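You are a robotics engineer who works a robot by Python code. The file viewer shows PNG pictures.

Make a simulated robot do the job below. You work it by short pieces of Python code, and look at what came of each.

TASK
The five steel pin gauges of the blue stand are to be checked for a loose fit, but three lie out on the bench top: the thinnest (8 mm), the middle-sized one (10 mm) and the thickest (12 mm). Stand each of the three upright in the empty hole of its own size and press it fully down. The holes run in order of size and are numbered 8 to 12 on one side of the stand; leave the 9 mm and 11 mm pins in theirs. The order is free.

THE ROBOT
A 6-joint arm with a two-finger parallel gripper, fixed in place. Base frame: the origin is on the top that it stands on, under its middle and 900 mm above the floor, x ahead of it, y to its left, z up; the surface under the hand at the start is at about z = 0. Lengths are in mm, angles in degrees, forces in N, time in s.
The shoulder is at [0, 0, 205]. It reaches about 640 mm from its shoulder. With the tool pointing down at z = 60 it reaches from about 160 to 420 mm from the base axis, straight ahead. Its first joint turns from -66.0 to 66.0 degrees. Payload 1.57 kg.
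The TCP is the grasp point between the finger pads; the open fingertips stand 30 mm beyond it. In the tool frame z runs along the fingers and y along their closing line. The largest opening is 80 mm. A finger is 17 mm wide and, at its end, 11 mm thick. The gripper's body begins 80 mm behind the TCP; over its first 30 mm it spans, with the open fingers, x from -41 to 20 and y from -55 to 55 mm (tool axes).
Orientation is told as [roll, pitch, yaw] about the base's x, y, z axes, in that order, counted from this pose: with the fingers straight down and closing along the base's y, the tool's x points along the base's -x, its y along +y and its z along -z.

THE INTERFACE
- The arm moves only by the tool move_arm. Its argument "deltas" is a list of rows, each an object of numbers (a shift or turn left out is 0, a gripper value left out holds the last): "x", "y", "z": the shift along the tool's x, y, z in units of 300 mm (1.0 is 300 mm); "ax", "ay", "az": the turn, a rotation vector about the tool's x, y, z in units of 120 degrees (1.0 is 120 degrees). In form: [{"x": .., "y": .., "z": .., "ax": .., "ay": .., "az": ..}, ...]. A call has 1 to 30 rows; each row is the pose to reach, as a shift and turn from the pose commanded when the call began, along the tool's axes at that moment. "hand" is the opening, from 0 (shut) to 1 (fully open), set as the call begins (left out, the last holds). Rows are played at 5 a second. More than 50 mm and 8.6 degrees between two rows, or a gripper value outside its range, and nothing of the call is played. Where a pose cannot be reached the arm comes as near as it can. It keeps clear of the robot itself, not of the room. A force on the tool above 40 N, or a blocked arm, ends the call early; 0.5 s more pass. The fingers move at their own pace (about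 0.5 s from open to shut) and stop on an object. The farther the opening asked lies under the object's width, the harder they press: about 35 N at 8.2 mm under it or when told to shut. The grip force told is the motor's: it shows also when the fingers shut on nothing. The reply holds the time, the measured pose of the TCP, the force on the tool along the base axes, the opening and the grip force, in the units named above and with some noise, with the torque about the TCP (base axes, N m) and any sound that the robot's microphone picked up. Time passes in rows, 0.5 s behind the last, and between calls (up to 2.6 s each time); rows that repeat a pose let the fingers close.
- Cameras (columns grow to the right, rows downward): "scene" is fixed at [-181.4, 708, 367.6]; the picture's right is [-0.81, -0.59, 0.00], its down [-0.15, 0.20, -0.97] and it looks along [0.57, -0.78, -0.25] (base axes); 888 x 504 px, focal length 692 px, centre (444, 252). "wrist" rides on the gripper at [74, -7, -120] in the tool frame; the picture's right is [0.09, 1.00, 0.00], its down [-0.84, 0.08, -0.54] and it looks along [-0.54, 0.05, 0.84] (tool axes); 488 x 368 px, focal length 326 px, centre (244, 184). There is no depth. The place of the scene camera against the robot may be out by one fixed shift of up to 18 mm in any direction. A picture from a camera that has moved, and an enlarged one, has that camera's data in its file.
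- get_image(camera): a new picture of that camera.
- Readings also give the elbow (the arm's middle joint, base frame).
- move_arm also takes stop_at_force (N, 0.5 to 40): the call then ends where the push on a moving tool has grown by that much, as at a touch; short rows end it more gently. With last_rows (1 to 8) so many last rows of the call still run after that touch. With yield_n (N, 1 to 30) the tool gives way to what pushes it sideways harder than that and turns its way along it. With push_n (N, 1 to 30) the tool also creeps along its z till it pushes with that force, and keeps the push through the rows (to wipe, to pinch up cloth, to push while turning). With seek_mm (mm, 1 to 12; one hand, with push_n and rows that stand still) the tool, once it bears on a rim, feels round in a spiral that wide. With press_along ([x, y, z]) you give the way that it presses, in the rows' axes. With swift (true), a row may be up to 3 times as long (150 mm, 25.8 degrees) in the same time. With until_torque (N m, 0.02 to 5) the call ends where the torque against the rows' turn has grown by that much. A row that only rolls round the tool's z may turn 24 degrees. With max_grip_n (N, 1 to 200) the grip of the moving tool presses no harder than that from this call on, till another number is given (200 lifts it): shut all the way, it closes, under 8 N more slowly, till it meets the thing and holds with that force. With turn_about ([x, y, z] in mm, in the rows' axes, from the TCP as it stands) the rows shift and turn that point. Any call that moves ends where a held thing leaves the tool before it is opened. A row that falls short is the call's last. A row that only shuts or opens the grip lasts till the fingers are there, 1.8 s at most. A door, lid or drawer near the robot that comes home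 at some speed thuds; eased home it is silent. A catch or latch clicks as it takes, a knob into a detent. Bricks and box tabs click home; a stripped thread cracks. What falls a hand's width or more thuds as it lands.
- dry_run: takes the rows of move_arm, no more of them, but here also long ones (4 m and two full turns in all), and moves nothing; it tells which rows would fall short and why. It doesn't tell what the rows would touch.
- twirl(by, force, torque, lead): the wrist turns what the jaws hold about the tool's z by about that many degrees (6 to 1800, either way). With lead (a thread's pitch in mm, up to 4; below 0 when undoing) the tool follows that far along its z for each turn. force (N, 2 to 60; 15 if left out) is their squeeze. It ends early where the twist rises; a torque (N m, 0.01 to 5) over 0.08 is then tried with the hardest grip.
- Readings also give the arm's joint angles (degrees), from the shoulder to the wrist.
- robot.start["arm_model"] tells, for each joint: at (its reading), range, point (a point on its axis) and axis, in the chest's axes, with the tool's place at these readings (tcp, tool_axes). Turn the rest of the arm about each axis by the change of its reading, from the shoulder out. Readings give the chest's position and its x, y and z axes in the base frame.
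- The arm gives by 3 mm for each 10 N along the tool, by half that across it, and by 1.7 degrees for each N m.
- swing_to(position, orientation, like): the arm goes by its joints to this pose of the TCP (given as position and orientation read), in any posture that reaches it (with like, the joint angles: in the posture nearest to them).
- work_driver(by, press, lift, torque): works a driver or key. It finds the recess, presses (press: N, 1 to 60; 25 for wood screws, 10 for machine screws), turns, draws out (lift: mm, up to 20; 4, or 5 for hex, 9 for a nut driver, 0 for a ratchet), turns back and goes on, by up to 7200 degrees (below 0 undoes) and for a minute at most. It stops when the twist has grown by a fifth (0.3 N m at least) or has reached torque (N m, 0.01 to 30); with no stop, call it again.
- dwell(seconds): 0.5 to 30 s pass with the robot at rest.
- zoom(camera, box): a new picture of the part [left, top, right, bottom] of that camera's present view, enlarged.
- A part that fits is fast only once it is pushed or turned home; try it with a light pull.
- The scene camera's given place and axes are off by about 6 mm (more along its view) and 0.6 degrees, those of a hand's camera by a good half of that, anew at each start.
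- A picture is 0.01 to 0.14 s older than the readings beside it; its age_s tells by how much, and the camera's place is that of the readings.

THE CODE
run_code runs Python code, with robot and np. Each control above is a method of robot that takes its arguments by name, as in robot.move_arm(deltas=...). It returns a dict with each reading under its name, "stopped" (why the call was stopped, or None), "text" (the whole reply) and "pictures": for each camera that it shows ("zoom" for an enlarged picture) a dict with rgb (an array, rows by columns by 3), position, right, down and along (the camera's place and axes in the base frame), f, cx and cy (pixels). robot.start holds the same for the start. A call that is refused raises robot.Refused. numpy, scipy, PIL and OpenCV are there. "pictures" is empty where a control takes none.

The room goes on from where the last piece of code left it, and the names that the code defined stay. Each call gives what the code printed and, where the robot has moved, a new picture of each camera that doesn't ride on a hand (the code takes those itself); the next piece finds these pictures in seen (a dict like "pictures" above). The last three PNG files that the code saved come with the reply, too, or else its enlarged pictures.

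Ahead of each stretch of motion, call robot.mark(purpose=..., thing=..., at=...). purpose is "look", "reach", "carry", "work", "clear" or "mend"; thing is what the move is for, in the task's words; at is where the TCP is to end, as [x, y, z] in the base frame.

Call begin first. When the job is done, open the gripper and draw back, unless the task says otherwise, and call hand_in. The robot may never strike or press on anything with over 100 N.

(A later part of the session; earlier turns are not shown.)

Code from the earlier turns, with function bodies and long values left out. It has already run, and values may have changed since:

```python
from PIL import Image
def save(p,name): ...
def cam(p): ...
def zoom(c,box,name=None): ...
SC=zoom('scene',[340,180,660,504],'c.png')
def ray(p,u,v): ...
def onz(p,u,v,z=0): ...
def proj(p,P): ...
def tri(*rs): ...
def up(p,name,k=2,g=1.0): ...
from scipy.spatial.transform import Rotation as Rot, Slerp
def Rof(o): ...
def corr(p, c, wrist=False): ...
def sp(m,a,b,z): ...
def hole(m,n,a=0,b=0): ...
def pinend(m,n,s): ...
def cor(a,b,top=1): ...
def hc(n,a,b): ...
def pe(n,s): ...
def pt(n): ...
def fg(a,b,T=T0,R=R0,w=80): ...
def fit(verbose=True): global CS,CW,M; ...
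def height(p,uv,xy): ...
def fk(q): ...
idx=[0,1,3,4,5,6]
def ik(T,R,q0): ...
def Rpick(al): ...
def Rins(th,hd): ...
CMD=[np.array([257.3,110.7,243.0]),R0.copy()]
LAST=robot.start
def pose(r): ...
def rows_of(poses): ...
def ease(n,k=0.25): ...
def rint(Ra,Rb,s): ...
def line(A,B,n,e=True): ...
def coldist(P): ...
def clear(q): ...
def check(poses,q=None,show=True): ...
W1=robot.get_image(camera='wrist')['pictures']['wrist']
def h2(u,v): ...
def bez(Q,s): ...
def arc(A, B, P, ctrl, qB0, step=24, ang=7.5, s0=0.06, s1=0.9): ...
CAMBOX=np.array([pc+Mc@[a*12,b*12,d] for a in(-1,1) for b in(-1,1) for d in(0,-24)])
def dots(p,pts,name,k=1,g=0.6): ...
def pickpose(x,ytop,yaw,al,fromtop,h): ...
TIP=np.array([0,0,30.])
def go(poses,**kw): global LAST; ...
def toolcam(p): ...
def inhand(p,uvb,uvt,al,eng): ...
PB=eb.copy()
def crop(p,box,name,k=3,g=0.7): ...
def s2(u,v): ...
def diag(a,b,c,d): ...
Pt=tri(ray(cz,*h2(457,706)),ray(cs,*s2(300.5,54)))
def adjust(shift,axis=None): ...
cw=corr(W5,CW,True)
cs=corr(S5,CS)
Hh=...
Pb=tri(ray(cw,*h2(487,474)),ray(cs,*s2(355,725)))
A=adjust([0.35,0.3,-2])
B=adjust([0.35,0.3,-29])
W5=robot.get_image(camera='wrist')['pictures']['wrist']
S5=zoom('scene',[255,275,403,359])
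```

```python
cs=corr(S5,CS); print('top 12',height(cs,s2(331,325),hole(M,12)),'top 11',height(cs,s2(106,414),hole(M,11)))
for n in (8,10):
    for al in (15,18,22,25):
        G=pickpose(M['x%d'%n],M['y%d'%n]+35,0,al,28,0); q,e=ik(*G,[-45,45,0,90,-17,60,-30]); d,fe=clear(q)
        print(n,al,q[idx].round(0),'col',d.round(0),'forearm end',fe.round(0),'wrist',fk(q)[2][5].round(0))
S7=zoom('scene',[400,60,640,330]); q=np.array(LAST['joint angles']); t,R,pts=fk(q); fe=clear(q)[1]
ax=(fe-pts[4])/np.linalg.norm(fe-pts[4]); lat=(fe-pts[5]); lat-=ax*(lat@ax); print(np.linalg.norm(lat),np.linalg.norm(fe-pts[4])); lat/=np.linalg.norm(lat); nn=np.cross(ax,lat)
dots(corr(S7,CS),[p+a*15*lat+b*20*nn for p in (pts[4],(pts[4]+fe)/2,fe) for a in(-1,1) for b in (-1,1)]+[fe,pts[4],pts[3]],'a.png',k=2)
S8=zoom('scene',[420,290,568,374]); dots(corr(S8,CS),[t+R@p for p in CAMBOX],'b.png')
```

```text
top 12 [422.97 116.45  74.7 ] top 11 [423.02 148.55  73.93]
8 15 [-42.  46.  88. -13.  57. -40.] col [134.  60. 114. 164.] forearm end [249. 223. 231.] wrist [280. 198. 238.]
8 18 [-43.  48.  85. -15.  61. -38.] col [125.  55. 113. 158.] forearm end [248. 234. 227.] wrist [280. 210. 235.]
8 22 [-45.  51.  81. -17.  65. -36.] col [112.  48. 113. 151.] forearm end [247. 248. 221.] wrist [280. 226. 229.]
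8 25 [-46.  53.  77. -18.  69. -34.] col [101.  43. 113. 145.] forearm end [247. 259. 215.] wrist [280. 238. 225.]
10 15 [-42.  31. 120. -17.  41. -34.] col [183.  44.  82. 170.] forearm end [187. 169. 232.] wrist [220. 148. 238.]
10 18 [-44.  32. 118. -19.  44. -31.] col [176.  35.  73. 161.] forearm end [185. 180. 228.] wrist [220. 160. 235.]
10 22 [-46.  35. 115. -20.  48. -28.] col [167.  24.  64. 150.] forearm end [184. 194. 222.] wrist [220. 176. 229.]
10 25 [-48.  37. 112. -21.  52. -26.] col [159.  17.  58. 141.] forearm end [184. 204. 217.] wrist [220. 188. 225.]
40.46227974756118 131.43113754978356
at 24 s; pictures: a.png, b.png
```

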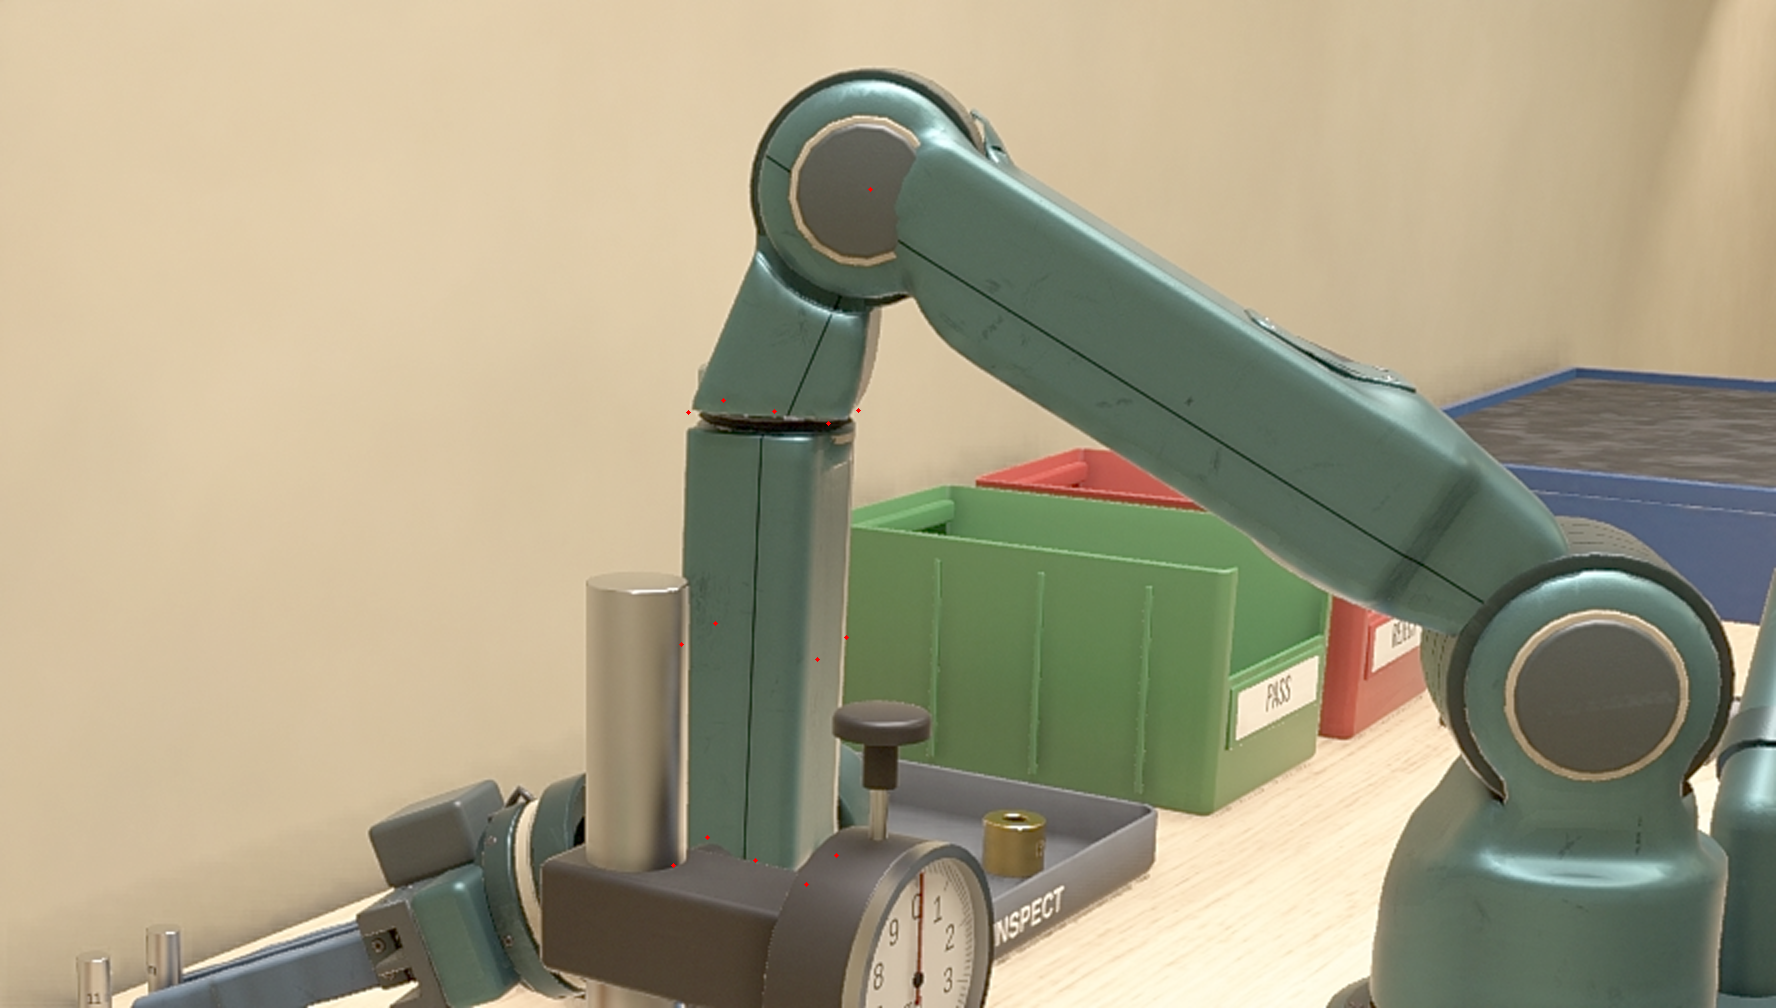

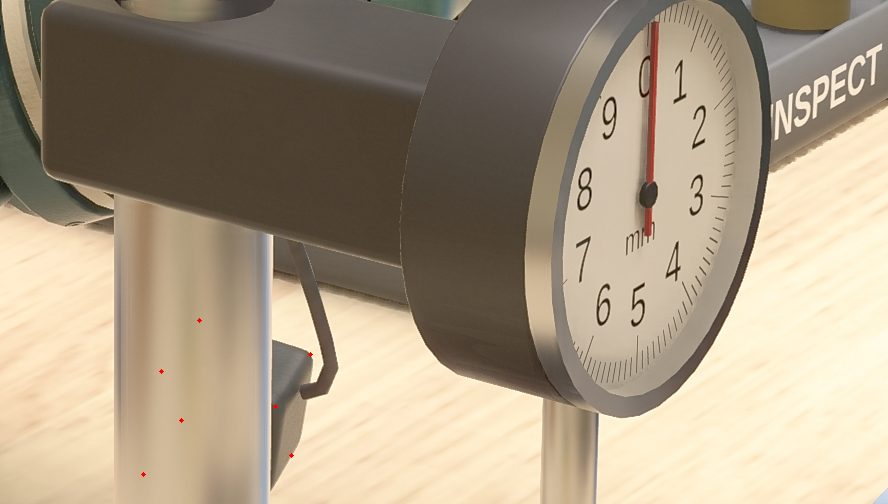

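```python
W6=zoom('wrist',[220,110,430,268]); up(W6,'a.png',2,0.8)
S9=zoom('scene',[245,290,393,374],'b.png')
S10=zoom('scene',[375,380,523,464]); up(S10,'c.png',1,0.5)
```

```text
at 24 s; pictures: a.png, b.png, c.png
```

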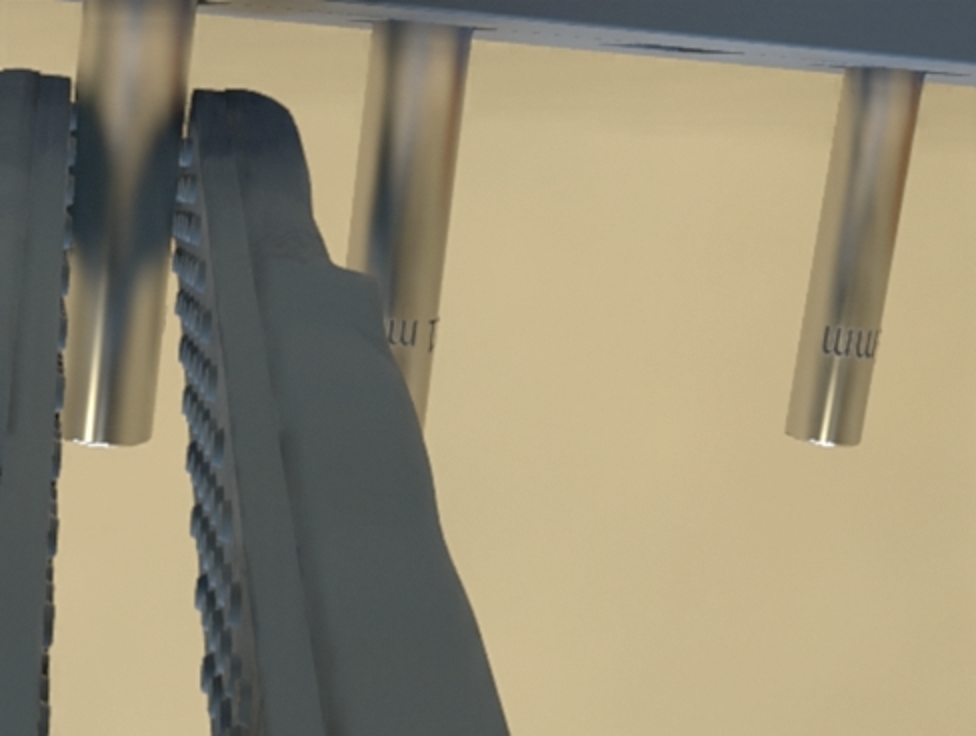

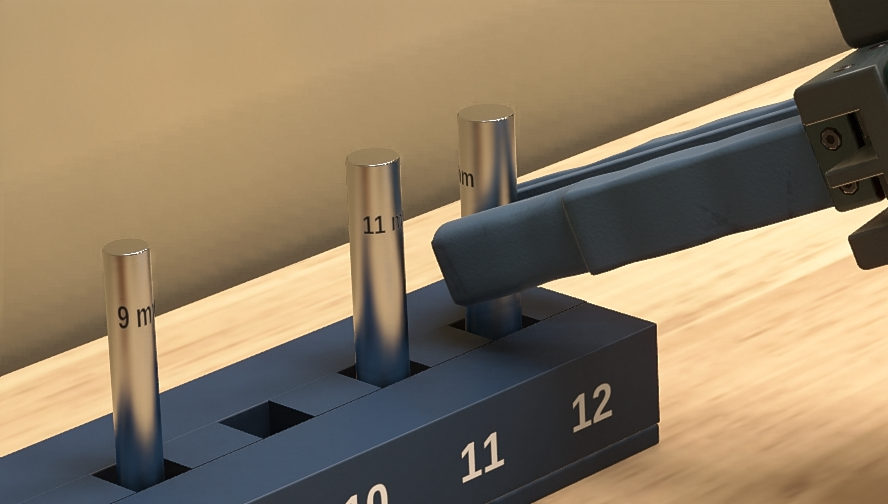

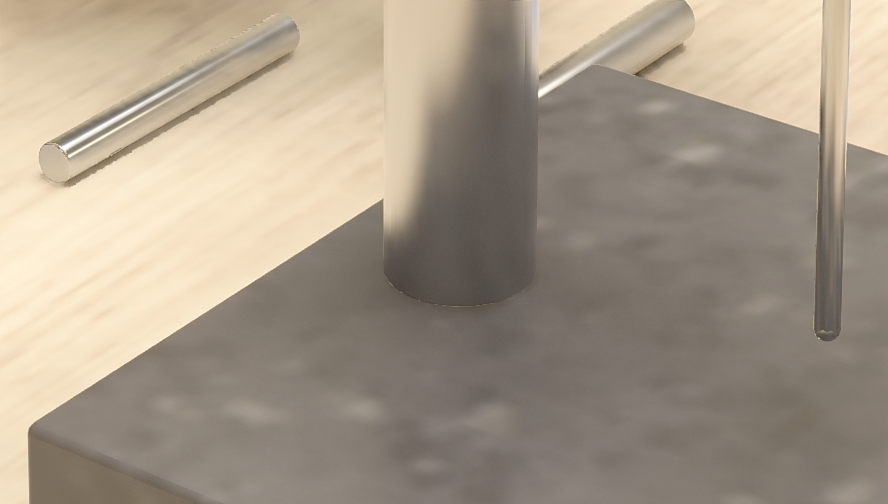

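```python
cw=corr(W6,CW,True); cs=corr(S9,CS)
print('12',tri(ray(cw,*h2(104,436)),ray(cs,486,112.5)),'9',tri(ray(cw,*h2(822,438)),ray(cs,126.5,246.5)))
print([height(cs,uv,hole(M,n)) for n,uv in [(9,(126.5,246.5)),(11,(373,157)),(12,(486,112.5))]])
c10=corr(S10,CS); gc=tri(ray(c10,595,64),ray(corr(W1,CW,True),*h2(846,594))); print('granite corner',gc)
SCc=corr(SC,CS); b1=onz(SCc,260,489,-0.5); hg=height(SCc,(258,421),b1)[2]; print(b1,hg,onz(c10,595,64,hg),onz(corr(W1,CW,True),*h2(846,594),0))
col=onz(c10,460,271,hg); print('col',col,height(SCc,(370,55),col),152/c10['f']*((col-c10['position'])@c10['along']))
```

```text
12 (array([423.67, 115.57,  74.42]), [np.float64(0.10757465354264843), np.float64(0.10757465354272723)]) 9 (array([422.73, 213.09,  74.3 ]), [np.float64(0.10418588410006402), np.float64(0.1041858841000355)])
[array([423.16, 212.78,  74.  ]), array([423.02, 148.55,  73.93]), array([422.89, 116.37,  74.7 ])]
granite corner (array([192.63, 129.64,  30.85]), [np.float64(5.405371513658373), np.float64(5.405371513658281)])
[175.75 293.99  -0.5 ] 43.26582085106355 [175.79 145.7   43.27] [176.34 146.89   0.  ]
col [151.97 219.66  43.27] [152.35 219.92 245.51] 23.97265424280695
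at 24 s; pictures: none, as the robot has not moved
```

```python
def coldist(P):
    h=max(0,np.hypot(P[0]-152,P[1]-220)-12); return np.hypot(h,max(0,P[2]-246))
G=pickpose(M['x8'],M['y8']+35,0,21,24,-0.8); HOV=(G[0]+[0,1,12],G[1]); print(G[0])
zt=CMD[1][:,2].copy()
path=arc(CMD,HOV,TIP,lambda a,b:[a-zt*55,b+[10,0,45]],[-45,50,0,81,-17,65,-36],s0=0.1,s1=0.95,ang=7.8); check(path)
for t,r in path: print('tip',(t+r@TIP).round(0),'cam',(t+r@[96,-7,-134]).round(0))
```

```text
[280.25 149.43  30.25]
[391. 106.  58.] [-26.  49. 130.  10. -66.   1.] step 7 0.6 col [154. 121. 162. 174.]
[379. 105.  63.] [-26.  46. 134.  10. -66.   1.] step 13 1.5 col [160. 121. 161. 171.]
[362. 105.  69.] [-27.  39. 139.   9. -58.  -2.] step 18 5.8 col [178. 123. 162. 171.]
[349. 106.  73.] [-26.  32. 140.   6. -46.  -5.] step 14 7.7 col [196. 126. 163. 176.]
[339. 108.  76.] [-26.  26. 138.   4. -33.  -9.] step 10 7.7 col [209. 126. 163. 181.]
[331. 111.  77.] [-25.  23. 136.   2. -21. -12.] step 8 7.7 col [216. 125. 162. 186.]
[325. 113.  78.] [-26.  21. 132.  -1. -10. -15.] step 7 7.7 col [220. 121. 160. 190.]
[320. 116.  79.] [-27.  20. 128.  -3.  -0. -18.] step 6 7.7 col [221. 117. 156. 193.]
[315. 119.  79.] [-28.  21. 123.  -4.   9. -20.] step 6 7.7 col [219. 113. 152. 193.]
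[311. 123.  78.] [-30.  22. 118.  -6.  18. -23.] step 5 7.7 col [215. 108. 146. 193.]
[307. 126.  77.] [-32.  24. 113.  -8.  27. -25.] step 5 7.7 col [209. 102. 141. 190.]
[303. 130.  75.] [-34.  27. 107. -10.  35. -28.] step 6 7.7 col [201.  97. 135. 186.]
[299. 134.  73.] [-36.  30. 101. -11.  43. -30.] step 6 7.7 col [190.  91. 129. 181.]
[295. 139.  69.] [-39.  35.  95. -13.  51. -32.] step 7 7.7 col [176.  85. 123. 175.]
[291. 143.  64.] [-41.  39.  89. -14.  58. -34.] step 8 7.7 col [158.  77. 119. 168.]
[286. 147.  58.] [-43.  44.  83. -15.  64. -36.] step 9 6.5 col [140.  68. 117. 161.]
[282. 150.  49.] [-45.  48.  80. -16.  67. -37.] step 10 4.1 col [125.  60. 116. 156.]
[280. 150.  42.] [-45.  49.  80. -16.  67. -37.] step 7 1.0 col [119.  56. 116. 155.]
every row is in reach
tip [418. 114.  46.] cam [238.  58.  22.]
tip [405. 112.  50.] cam [225.  54.  31.]
tip [387. 113.  54.] cam [209.  46.  51.]
tip [371. 115.  55.] cam [199.  36.  74.]
tip [360. 117.  56.] cam [196.  28.  94.]
tip [350. 119.  55.] cam [197.  21. 112.]
tip [341. 121.  54.] cam [201.  17. 129.]
tip [334. 123.  53.] cam [208.  15. 145.]
tip [327. 125.  52.] cam [216.  16. 160.]
tip [321. 127.  50.] cam [226.  19. 174.]
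tip [315. 129.  48.] cam [236.  25. 187.]
tip [309. 131.  46.] cam [247.  35. 198.]
tip [304. 133.  43.] cam [258.  47. 206.]
tip [298. 135.  40.] cam [268.  62. 213.]
tip [293. 136.  35.] cam [278.  79. 216.]
tip [287. 138.  29.] cam [284.  95. 215.]
tip [282. 139.  21.] cam [287. 106. 208.]
tip [280. 140.  14.] cam [287. 109. 202.]
at 24 s; pictures: scene
```

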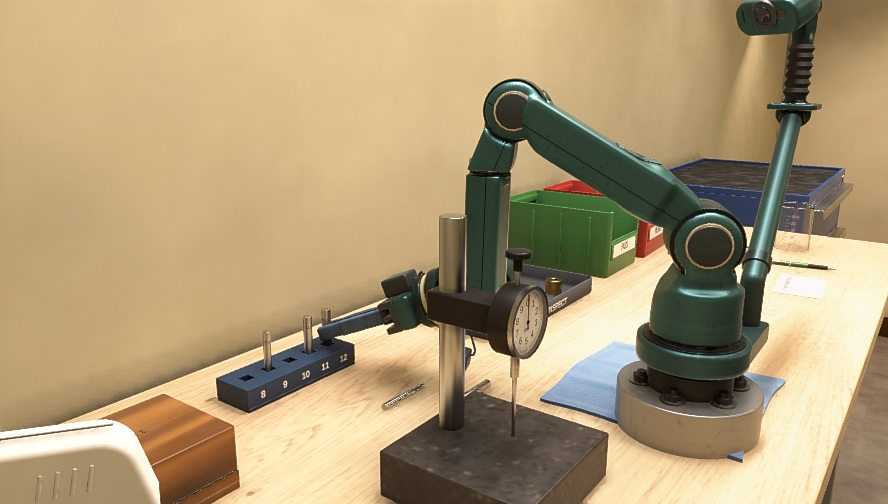

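```python
robot.mark(purpose='clear',thing='12 mm pin gauge',at=CMD[0].round(1).tolist())
r=go([tuple(CMD)],hand=0.24)
if r['grip_width']>17:
    robot.mark(purpose='reach',thing='8 mm pin gauge',at=G[0].round(1).tolist())
    r=go(path)
W2=zoom('wrist',[140,45,360,211]); up(W2,'a.png')
S9=zoom('scene',[245,290,393,374],'b.png')
S2=zoom('scene',[340,345,488,429],'c.png')
print([2*proj(corr(W2,CW,True),pinend(M,8,s)) for s in (-1,1)])
```

```text
clock: 24.9 | position: [397.7, 108.1, 55.3] | orientation: [1.7, -67.7, 13.4] | contact_force: [0.2, 1.0, 0.4] | mean force: [0.21, 0.07, -0.11] | moment: [0.0, -0.01, -0.01] | grip_width: 19.1 | grip_force: 0.0 | joint angles: [-25.9, 51.1, 0.0, 127.6, 10.9, -66.5, 0.4]
err [ 0.14  0.31 -0.09] [-0.05 -0.27 -0.03]
clock: 29.0 | position: [279.7, 151.1, 42.0] | orientation: [0.1, 20.9, 90.0] | contact_force: [0.8, -0.5, -0.1] | moment: [-0.01, 0.03, 0.01] | grip_width: 19.1 | grip_force: 0.1 | joint angles: [-45.2, 49.1, 0.0, 79.7, -15.8, 67.3, -36.6]
err [-0.55  0.67 -0.25] [ 0.1   0.09 -0.04]
[array([499.3 ,  73.13]), array([446.74, 663.55])]
at 29 s; pictures: scene, a.png, b.png, c.png
```

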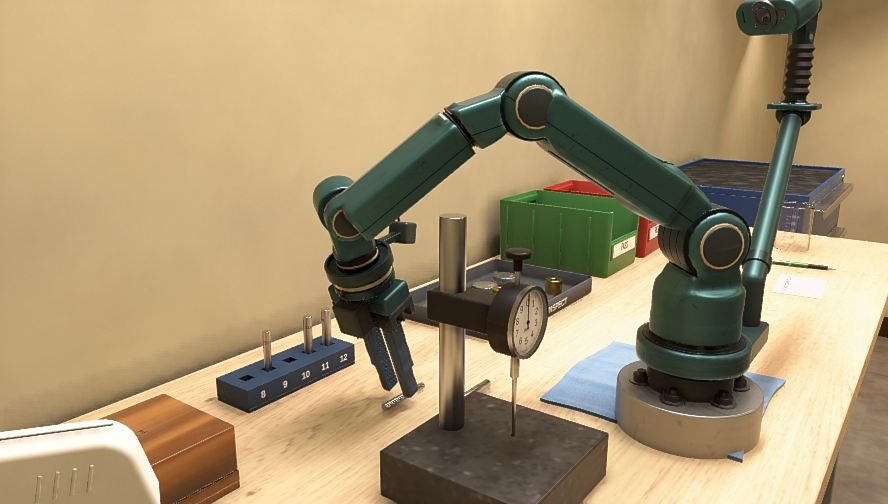

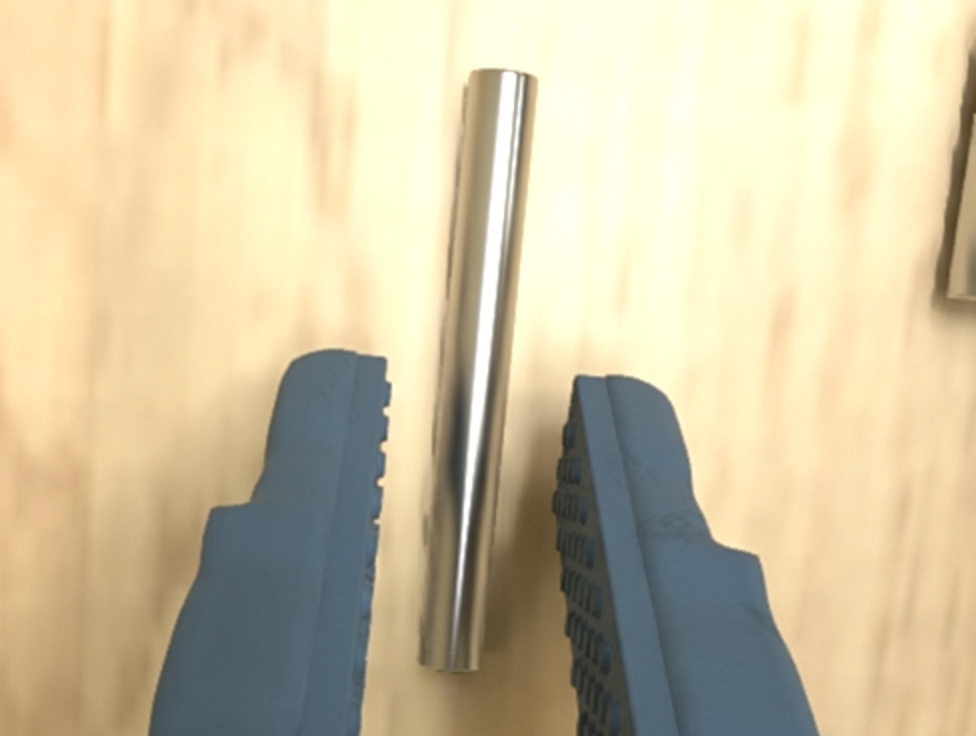

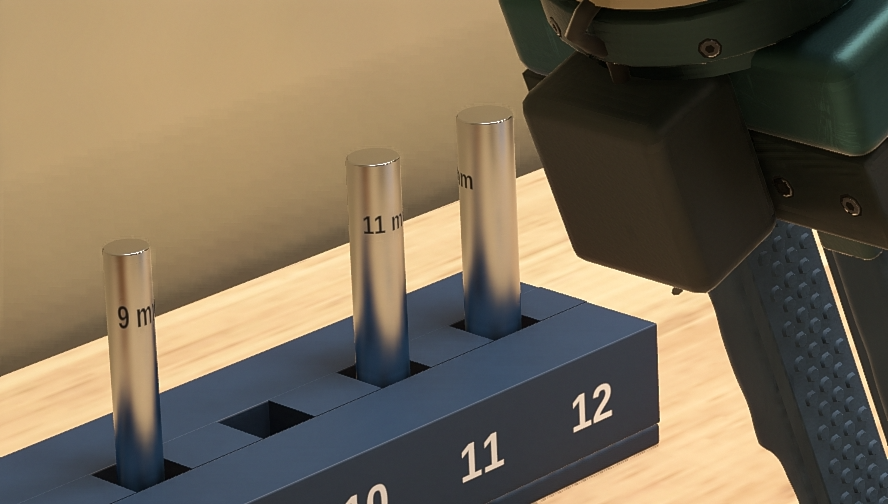

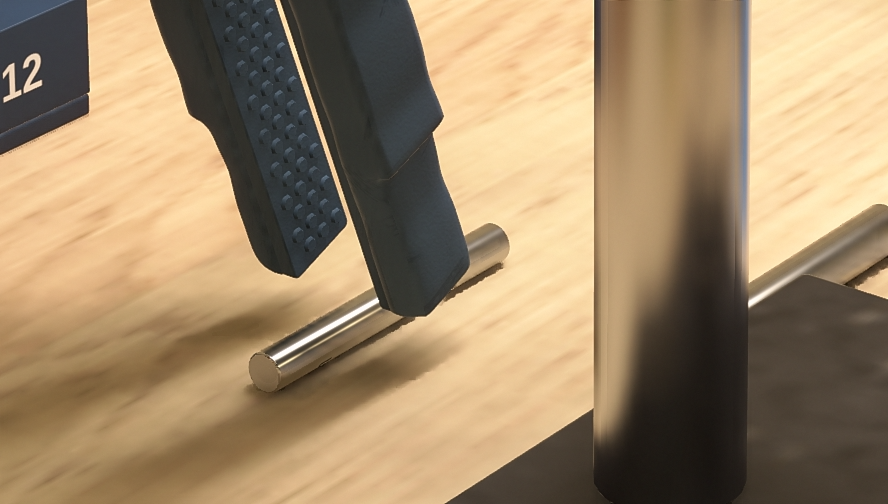

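```python
G=pickpose(M['x8'],M['y8']+35,0,21,24,-1.3)
r=go(line(CMD,G,4),stop_at_force=3); print(CMD[0])
S2=zoom('scene',[340,345,488,429],'c.png')
```

```text
clock: 30.6 | position: [280.7, 149.0, 30.6] | orientation: [0.1, 21.0, 90.0] | contact_force: [-1.4, 0.6, 0.2] | moment: [0.02, 0.02, -0.02] | grip_width: 19.1 | grip_force: 0.1 | joint angles: [-45.1, 50.5, 0.0, 80.4, -16.1, 65.2, -36.0] | stopped in row 4: the force on the tool changed by as much as was asked; the commanded pose now lies on the row's line, as far along as the tool got
err [ 0.45 -0.43  0.85] [-0.    0.09 -0.04]
[280.25 149.5   30.56]
at 31 s; pictures: scene, c.png
```

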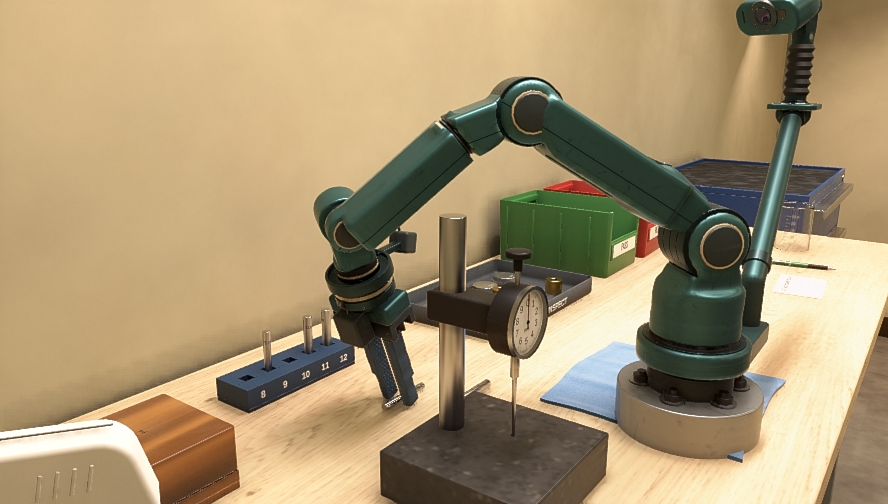

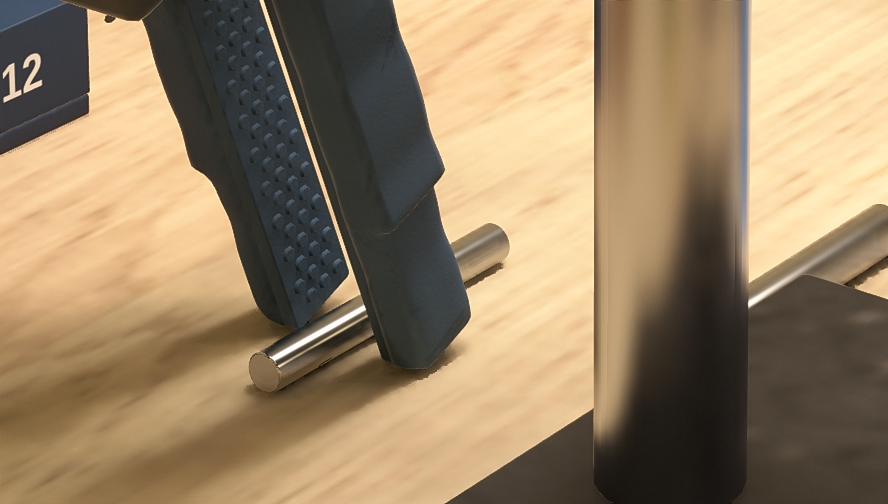

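```python
RG8=go([tuple(CMD)],hand=0,max_grip_n=14)
Wa=zoom('wrist',[140,45,360,211]); Sa=zoom('scene',[340,345,488,429])
Ri=Rins(69,28); h=hole(M,8); h[2]=4.3
robot.mark(purpose='carry',thing='8 mm pin gauge',at=(h-Ri@[36,0,43]).round(1).tolist())
r=go(line(CMD,(CMD[0]+[0,0,12],CMD[1]),3,False))
Wb=zoom('wrist',[140,45,360,211]); Sb=zoom('scene',[340,345,488,429])
Image.fromarray(np.hstack([Wa['rgb'][:,120:370],Wb['rgb'][:,120:370]]).astype(np.uint8)).resize((1000,736),Image.BICUBIC).save('a.png')
Image.fromarray(np.hstack([Sa['rgb'][130:430,230:530],Sb['rgb'][130:430,230:530]]).astype(np.uint8)).resize((1200,600),Image.BICUBIC).save('b.png')
```

```text
clock: 31.6 | position: [280.8, 148.9, 30.6] | orientation: [0.1, 21.0, 90.0] | contact_force: [0.3, 0.8, 0.1] | mean force: [0.25, 0.23, -0.18] | moment: [0.01, 0.02, 0.0] | grip_width: 6.4 | grip_force: 28.0 | joint angles: [-45.0, 50.5, 0.0, 80.4, -16.1, 65.2, -36.1]
err [ 0.55 -0.6   0.04] [-0.    0.09 -0.04]
clock: 32.6 | position: [280.4, 150.0, 43.6] | orientation: [0.1, 21.0, 90.0] | contact_force: [0.2, 0.4, -0.6] | moment: [-0.04, 0.01, -0.01] | grip_width: 6.4 | grip_force: 28.3 | joint angles: [-45.0, 48.8, 0.0, 79.7, -15.8, 67.4, -36.8]
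err [0.15 0.5  1.04] [-0.    0.09 -0.04]
at 33 s; pictures: scene, a.png, b.png
```

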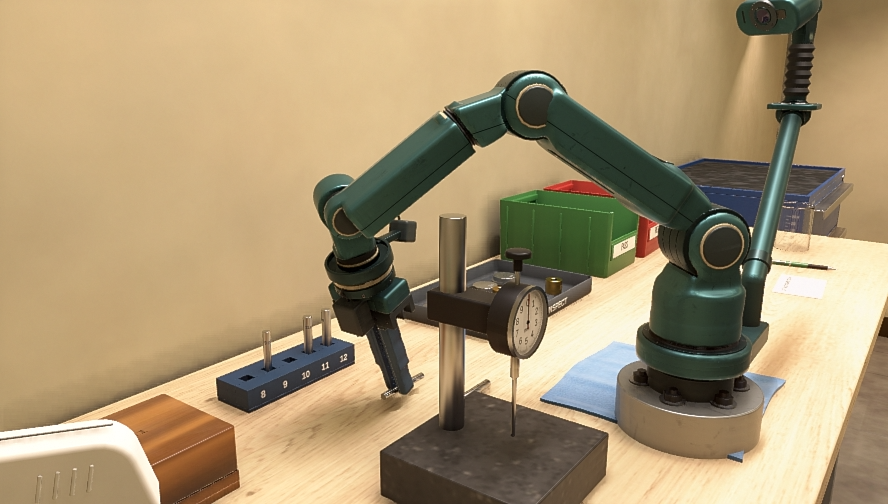

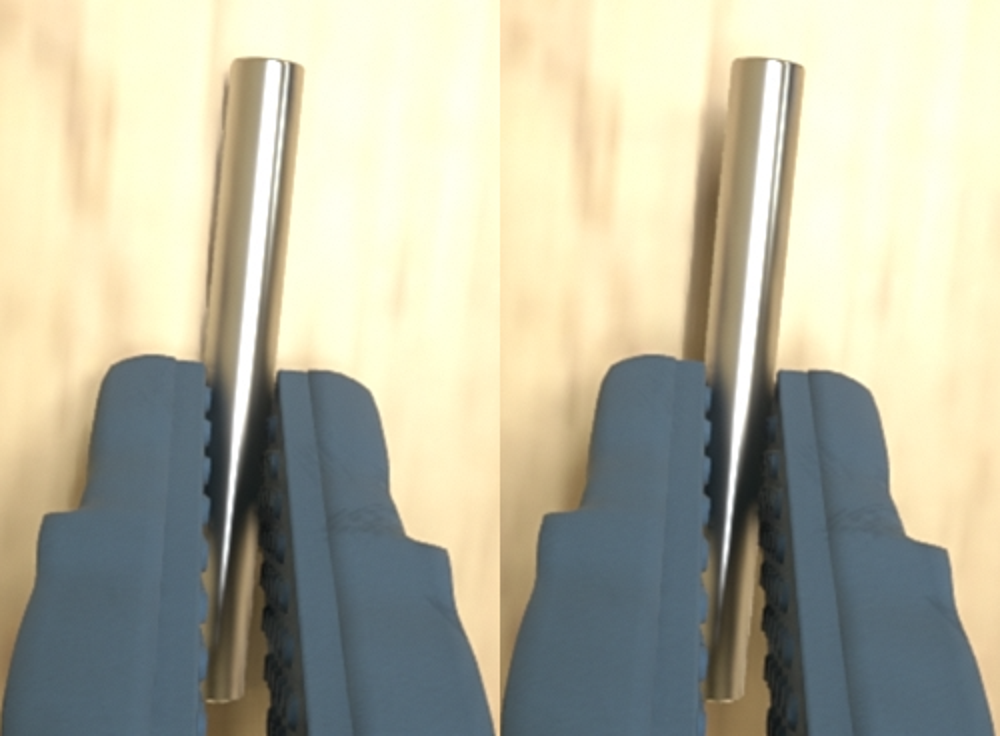

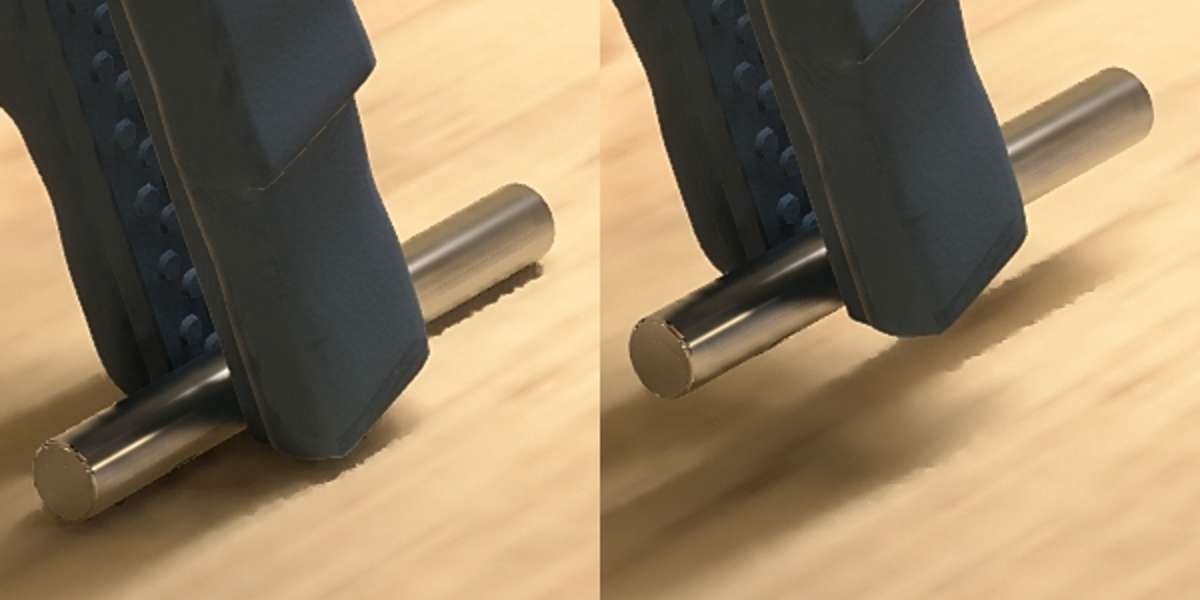

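```python
PC=np.array([73.4,-6.5,-120.0])
eb,et=inhand(Wb,(120+268/2,64/2),(120+214/2,697/2),21,3.9)
PB=eb.copy(); PB[1]=0
Ri=Rins(69,28); h=hole(M,8); h[2]=27+6; HV=(h-Ri@PB,Ri); print(HV[0],'cam low when seated',min((HV[0]+Ri@p)[2] for p in CAMBOX)-29)
path=arc(CMD,HV,PB,lambda a,b:[a+[0,0,50],b+[-22,-4,45]],[-38,50,0,112,10,-55,-3],step=18,ang=6.5); print(len(path)); check(path)
def pind(P,n): 
    c=hole(M,n); return np.hypot(max(0,np.hypot(*(P-c)[:2])-n/2),max(0,P[2]-75))
def near(t,r,w,ns):
    pts=[t+r@[a*8.5,b*(w/2+(11 if z>-5 else 16)),z] for a in(-1,1) for b in(-1,1) for z in np.linspace(-40,30,15)]
    return [round(min(pind(p,n) for p in pts)) for n in ns]
for t,r in path: print('pin bottom',(t+r@PB).round(0),'cam',(t+r@[96,-7,-134]).round(0),'fingers',near(t,r,7,(9,11)),'pin',round(pind(t+r@PB,9)-4))
```

```text
ends [array([37.43, -0.47, 43.45]), array([-28.26,   0.07,  18.24])] len 70.36779201117668
[399.14 232.01  83.51] cam low when seated 10.838903772065272
22
[280. 150.  47.] [-45.  48.  81. -16.  67. -37.] step 5 0.5 col [124.  58. 115. 155.]
[282. 151.  55.] [-45.  46.  81. -16.  67. -37.] step 8 1.4 col [131.  61. 114. 155.]
[286. 155.  65.] [-44.  42.  84. -15.  64. -36.] step 11 4.3 col [144.  69. 113. 157.]
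[291. 158.  75.] [-43.  38.  87. -14.  60. -35.] step 11 5.9 col [159.  76. 114. 159.]
[297. 160.  83.] [-42.  35.  91. -13.  54. -33.] step 10 6.2 col [173.  83. 116. 162.]
[302. 163.  89.] [-40.  31.  94. -11.  49. -32.] step 9 6.3 col [184.  88. 118. 165.]
[307. 165.  95.] [-39.  28.  98. -10.  43. -30.] step 8 6.3 col [193.  91. 121. 167.]
[312. 167. 101.] [-38.  26. 101.  -8.  37. -29.] step 8 6.3 col [201.  94. 123. 168.]
[317. 170. 105.] [-37.  24. 105.  -6.  31. -27.] step 7 6.3 col [207.  95. 125. 168.]
[322. 172. 109.] [-36.  22. 108.  -5.  25. -25.] step 7 6.3 col [212.  96. 126. 167.]
[327. 175. 112.] [-35.  21. 112.  -3.  18. -23.] step 7 6.3 col [215.  96. 127. 165.]
[332. 178. 114.] [-34.  20. 115.  -1.  10. -21.] step 7 6.3 col [217.  95. 127. 162.]
[338. 181. 116.] [-34.  20. 118.   1.   3. -19.] step 7 6.3 col [217.  92. 126. 157.]
[344. 185. 117.] [-34.  21. 120.   3.  -5. -17.] step 7 6.3 col [215.  88. 124. 151.]
[350. 190. 117.] [-35.  23. 123.   5. -14. -15.] step 8 6.2 col [211.  83. 122. 144.]
[357. 196. 116.] [-36.  25. 124.   8. -23. -13.] step 9 6.3 col [203.  78. 118. 135.]
[364. 203. 113.] [-37.  29. 124.  10. -32. -10.] step 11 6.3 col [192.  72. 112. 127.]
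[373. 212. 108.] [-39.  35. 123.  13. -42.  -7.] step 14 6.2 col [174.  64. 104. 119.]
[384. 222. 101.] [-40.  41. 120.  15. -49.  -5.] step 16 4.9 col [152.  57.  97. 116.]
[392. 228.  94.] [-41.  45. 116.  15. -51.  -5.] step 12 1.3 col [140.  56.  95. 119.]
[397. 231.  87.] [-40.  47. 114.  15. -51.  -5.] step 8 0.2 col [132.  57.  96. 121.]
[399. 232.  84.] [-40.  48. 113.  15. -51.  -5.] step 5 0.1 col [129.  57.  96. 122.]
every row is in reach
pin bottom [281.  99.  20.] cam [286. 107. 206.] fingers [126, 118] pin 174
pin bottom [283. 102.  27.] cam [285. 106. 214.] fingers [125, 116] pin 171
pin bottom [287. 106.  34.] cam [282. 100. 221.] fingers [122, 113] pin 164
pin bottom [292. 112.  40.] cam [278.  90. 225.] fingers [117, 108] pin 157
pin bottom [297. 118.  44.] cam [272.  81. 225.] fingers [113, 103] pin 149
pin bottom [302. 124.  47.] cam [267.  73. 224.] fingers [106, 97] pin 141
pin bottom [307. 130.  50.] cam [261.  67. 220.] fingers [98, 91] pin 134
pin bottom [313. 136.  52.] cam [255.  62. 214.] fingers [91, 85] pin 126
pin bottom [318. 143.  54.] cam [250.  58. 206.] fingers [84, 81] pin 117
pin bottom [324. 149.  56.] cam [245.  57. 198.] fingers [78, 76] pin 109
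pin bottom [331. 156.  58.] cam [240.  57. 187.] fingers [72, 73] pin 100
pin bottom [337. 164.  59.] cam [235.  60. 176.] fingers [67, 69] pin 90
pin bottom [345. 172.  60.] cam [232.  64. 164.] fingers [61, 65] pin 80
pin bottom [352. 180.  61.] cam [229.  71. 150.] fingers [56, 62] pin 70
pin bottom [361. 189.  61.] cam [228.  80. 136.] fingers [50, 60] pin 58
pin bottom [370. 199.  60.] cam [229.  92. 120.] fingers [44, 58] pin 46
pin bottom [381. 210.  59.] cam [231. 106. 103.] fingers [34, 59] pin 34
pin bottom [393. 222.  56.] cam [237. 123.  82.] fingers [22, 62] pin 23
pin bottom [407. 234.  50.] cam [247. 139.  63.] fingers [11, 62] pin 18
pin bottom [416. 241.  43.] cam [255. 147.  52.] fingers [10, 61] pin 21
pin bottom [421. 244.  37.] cam [260. 150.  46.] fingers [10, 61] pin 23
pin bottom [423. 245.  33.] cam [262. 151.  42.] fingers [9, 60] pin 24
at 33 s; pictures: scene
```

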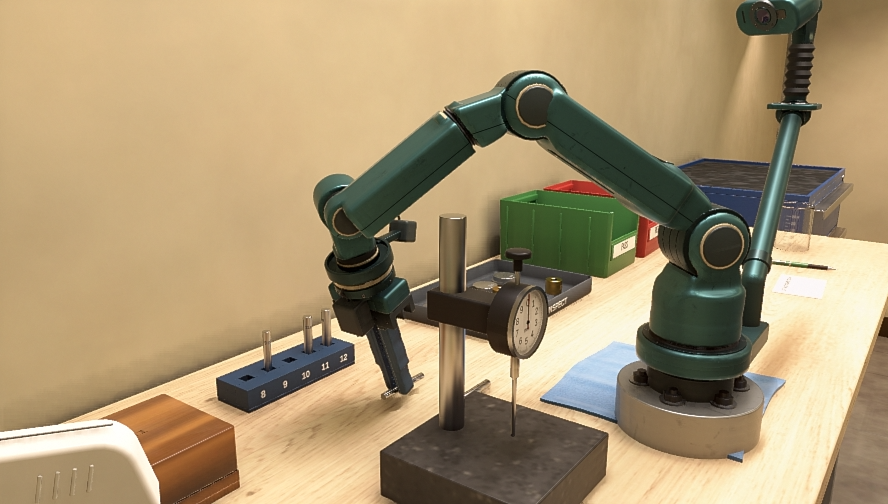

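```python
r=go(path); RH=r
W3z=zoom('wrist',[110,20,380,224]); up(W3z,'a.png',2,0.7)
S5=zoom('scene',[160,300,330,396],'b.png')
```

```text
clock: 37.4 | position: [399.4, 234.3, 84.3] | orientation: [0.1, -69.0, 27.7] | contact_force: [0.7, 0.1, 0.2] | moment: [0.02, 0.05, 0.04] | grip_width: 6.4 | grip_force: 27.9 | joint angles: [-40.8, 48.0, 0.0, 112.7, 15.8, -50.3, -5.5]
err [0.26 2.29 0.79] [ 0.03  0.02 -0.21]
at 37 s; pictures: scene, a.png, b.png
```

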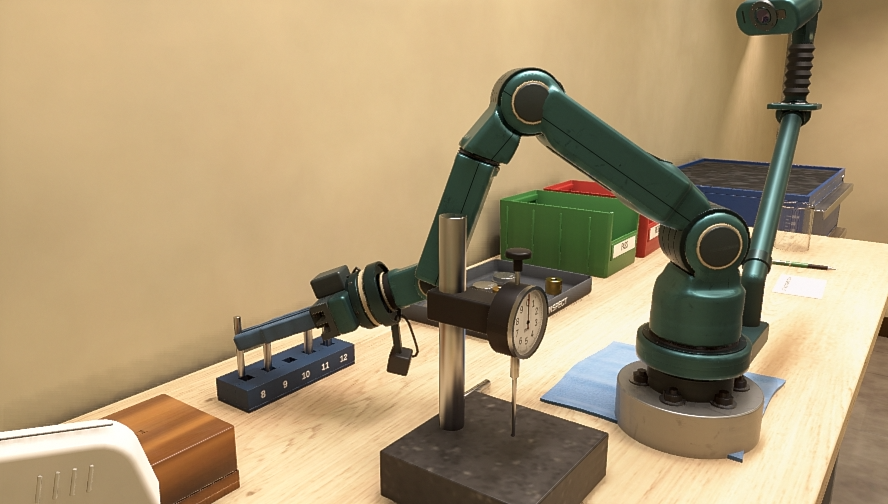

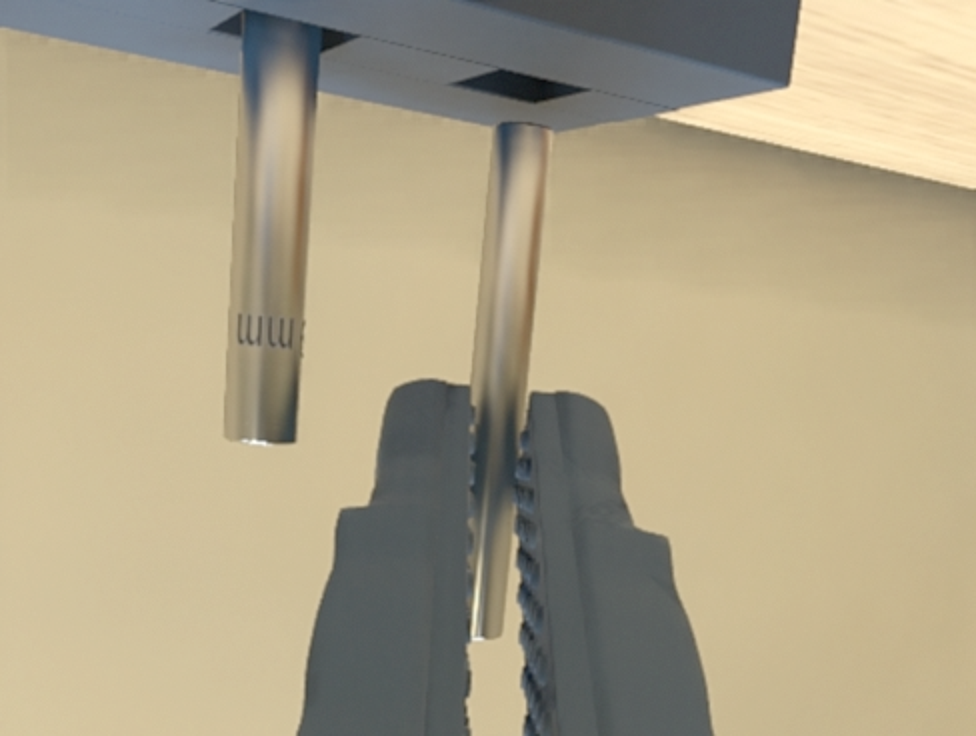

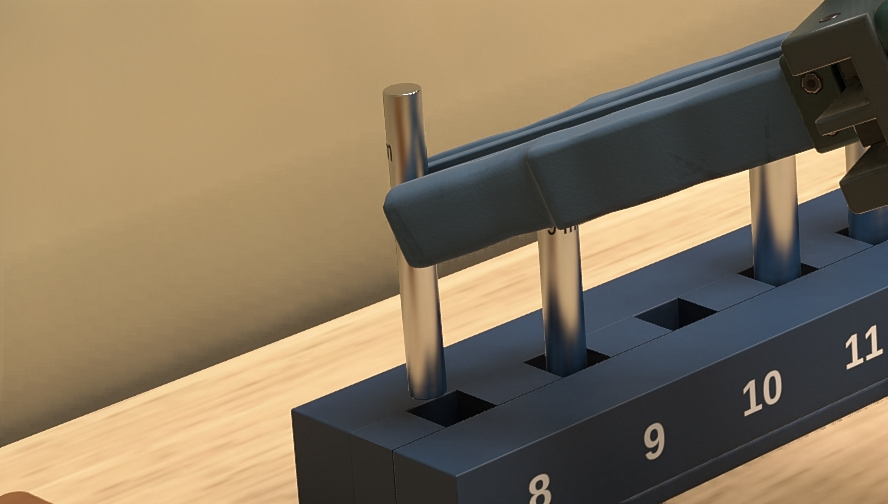

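```python
cw=corr(W3z,CW,True); cs=corr(S5,CS)
Hh=tri(ray(cw,*h2(*diag((500,68),(592,90),(536,103),(449,84)))),ray(cs,*diag((406,411),(457,390),(497,405),(445,427))))
Pb=tri(ray(cw,*h2(525.5,127)),ray(cs,427.5,393)); Pt=tri(ray(cw,*h2(479,635)),ray(cs,402,89.5))
P9=tri(ray(cw,*h2(260,439)),ray(corr(S9,CS),126.5,246.5)); H9=tri(ray(cw,*h2(284,33)),ray(cs,566.5,359.5))
print(Hh,Pb,Pt,P9,H9,sep='\n'); print('offset',Pb[0]-Hh[0],'axis',Pt[0]-Pb[0],'axis9',P9[0]-H9[0])
```

```text
(array([423.32, 244.92,  27.07]), [np.float64(0.32451758202638853), np.float64(0.32451758202638686)])
(array([426.6 , 248.36,  31.07]), [np.float64(0.37435173137922556), np.float64(0.3743517313792086)])
(array([426.73, 248.64, 101.65]), [np.float64(0.5344313074178262), np.float64(0.534431307417889)])
(array([423.52, 212.38,  74.08]), [np.float64(0.2822128160020559), np.float64(0.2822128160020084)])
(array([423.41, 212.7 ,  26.94]), [np.float64(0.24873358621325214), np.float64(0.2487335862132103)])
offset [3.27 3.44 4.  ] axis [ 0.14  0.29 70.58] axis9 [ 0.11 -0.32 47.14]
at 37 s; pictures: none, as the robot has not moved
```

```python
Wc=zoom('wrist',[140,45,360,211])
Image.fromarray(np.hstack([Wb['rgb'][:,120:370],Wc['rgb'][:,120:370]]).astype(np.uint8)).resize((1000,736),Image.BICUBIC).save('a.png')
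T,R=pose(LAST); Tc=Wc['position']-R@PC; print(T,Tc,fk(LAST['joint angles'])[0])
print('in tool',R.T@(Pb[0]-Tc),R.T@(Pt[0]-Tc),'was',eb,et)
dots(corr(S5,CS),[Tc+R@[a*8.5,y,30] for a in (-1,1) for y in (3.2,14.2)],'b.png',k=2)
```

```text
[399.4 234.3  84.3] [399.05 233.94  84.12] [398.79 233.66  84.61]
in tool [38.39 -0.12 48.04] [-27.59   0.11  22.98] was [37.43 -0.47 43.45] [-28.26   0.07  18.24]
at 37 s; pictures: a.png, b.png
```

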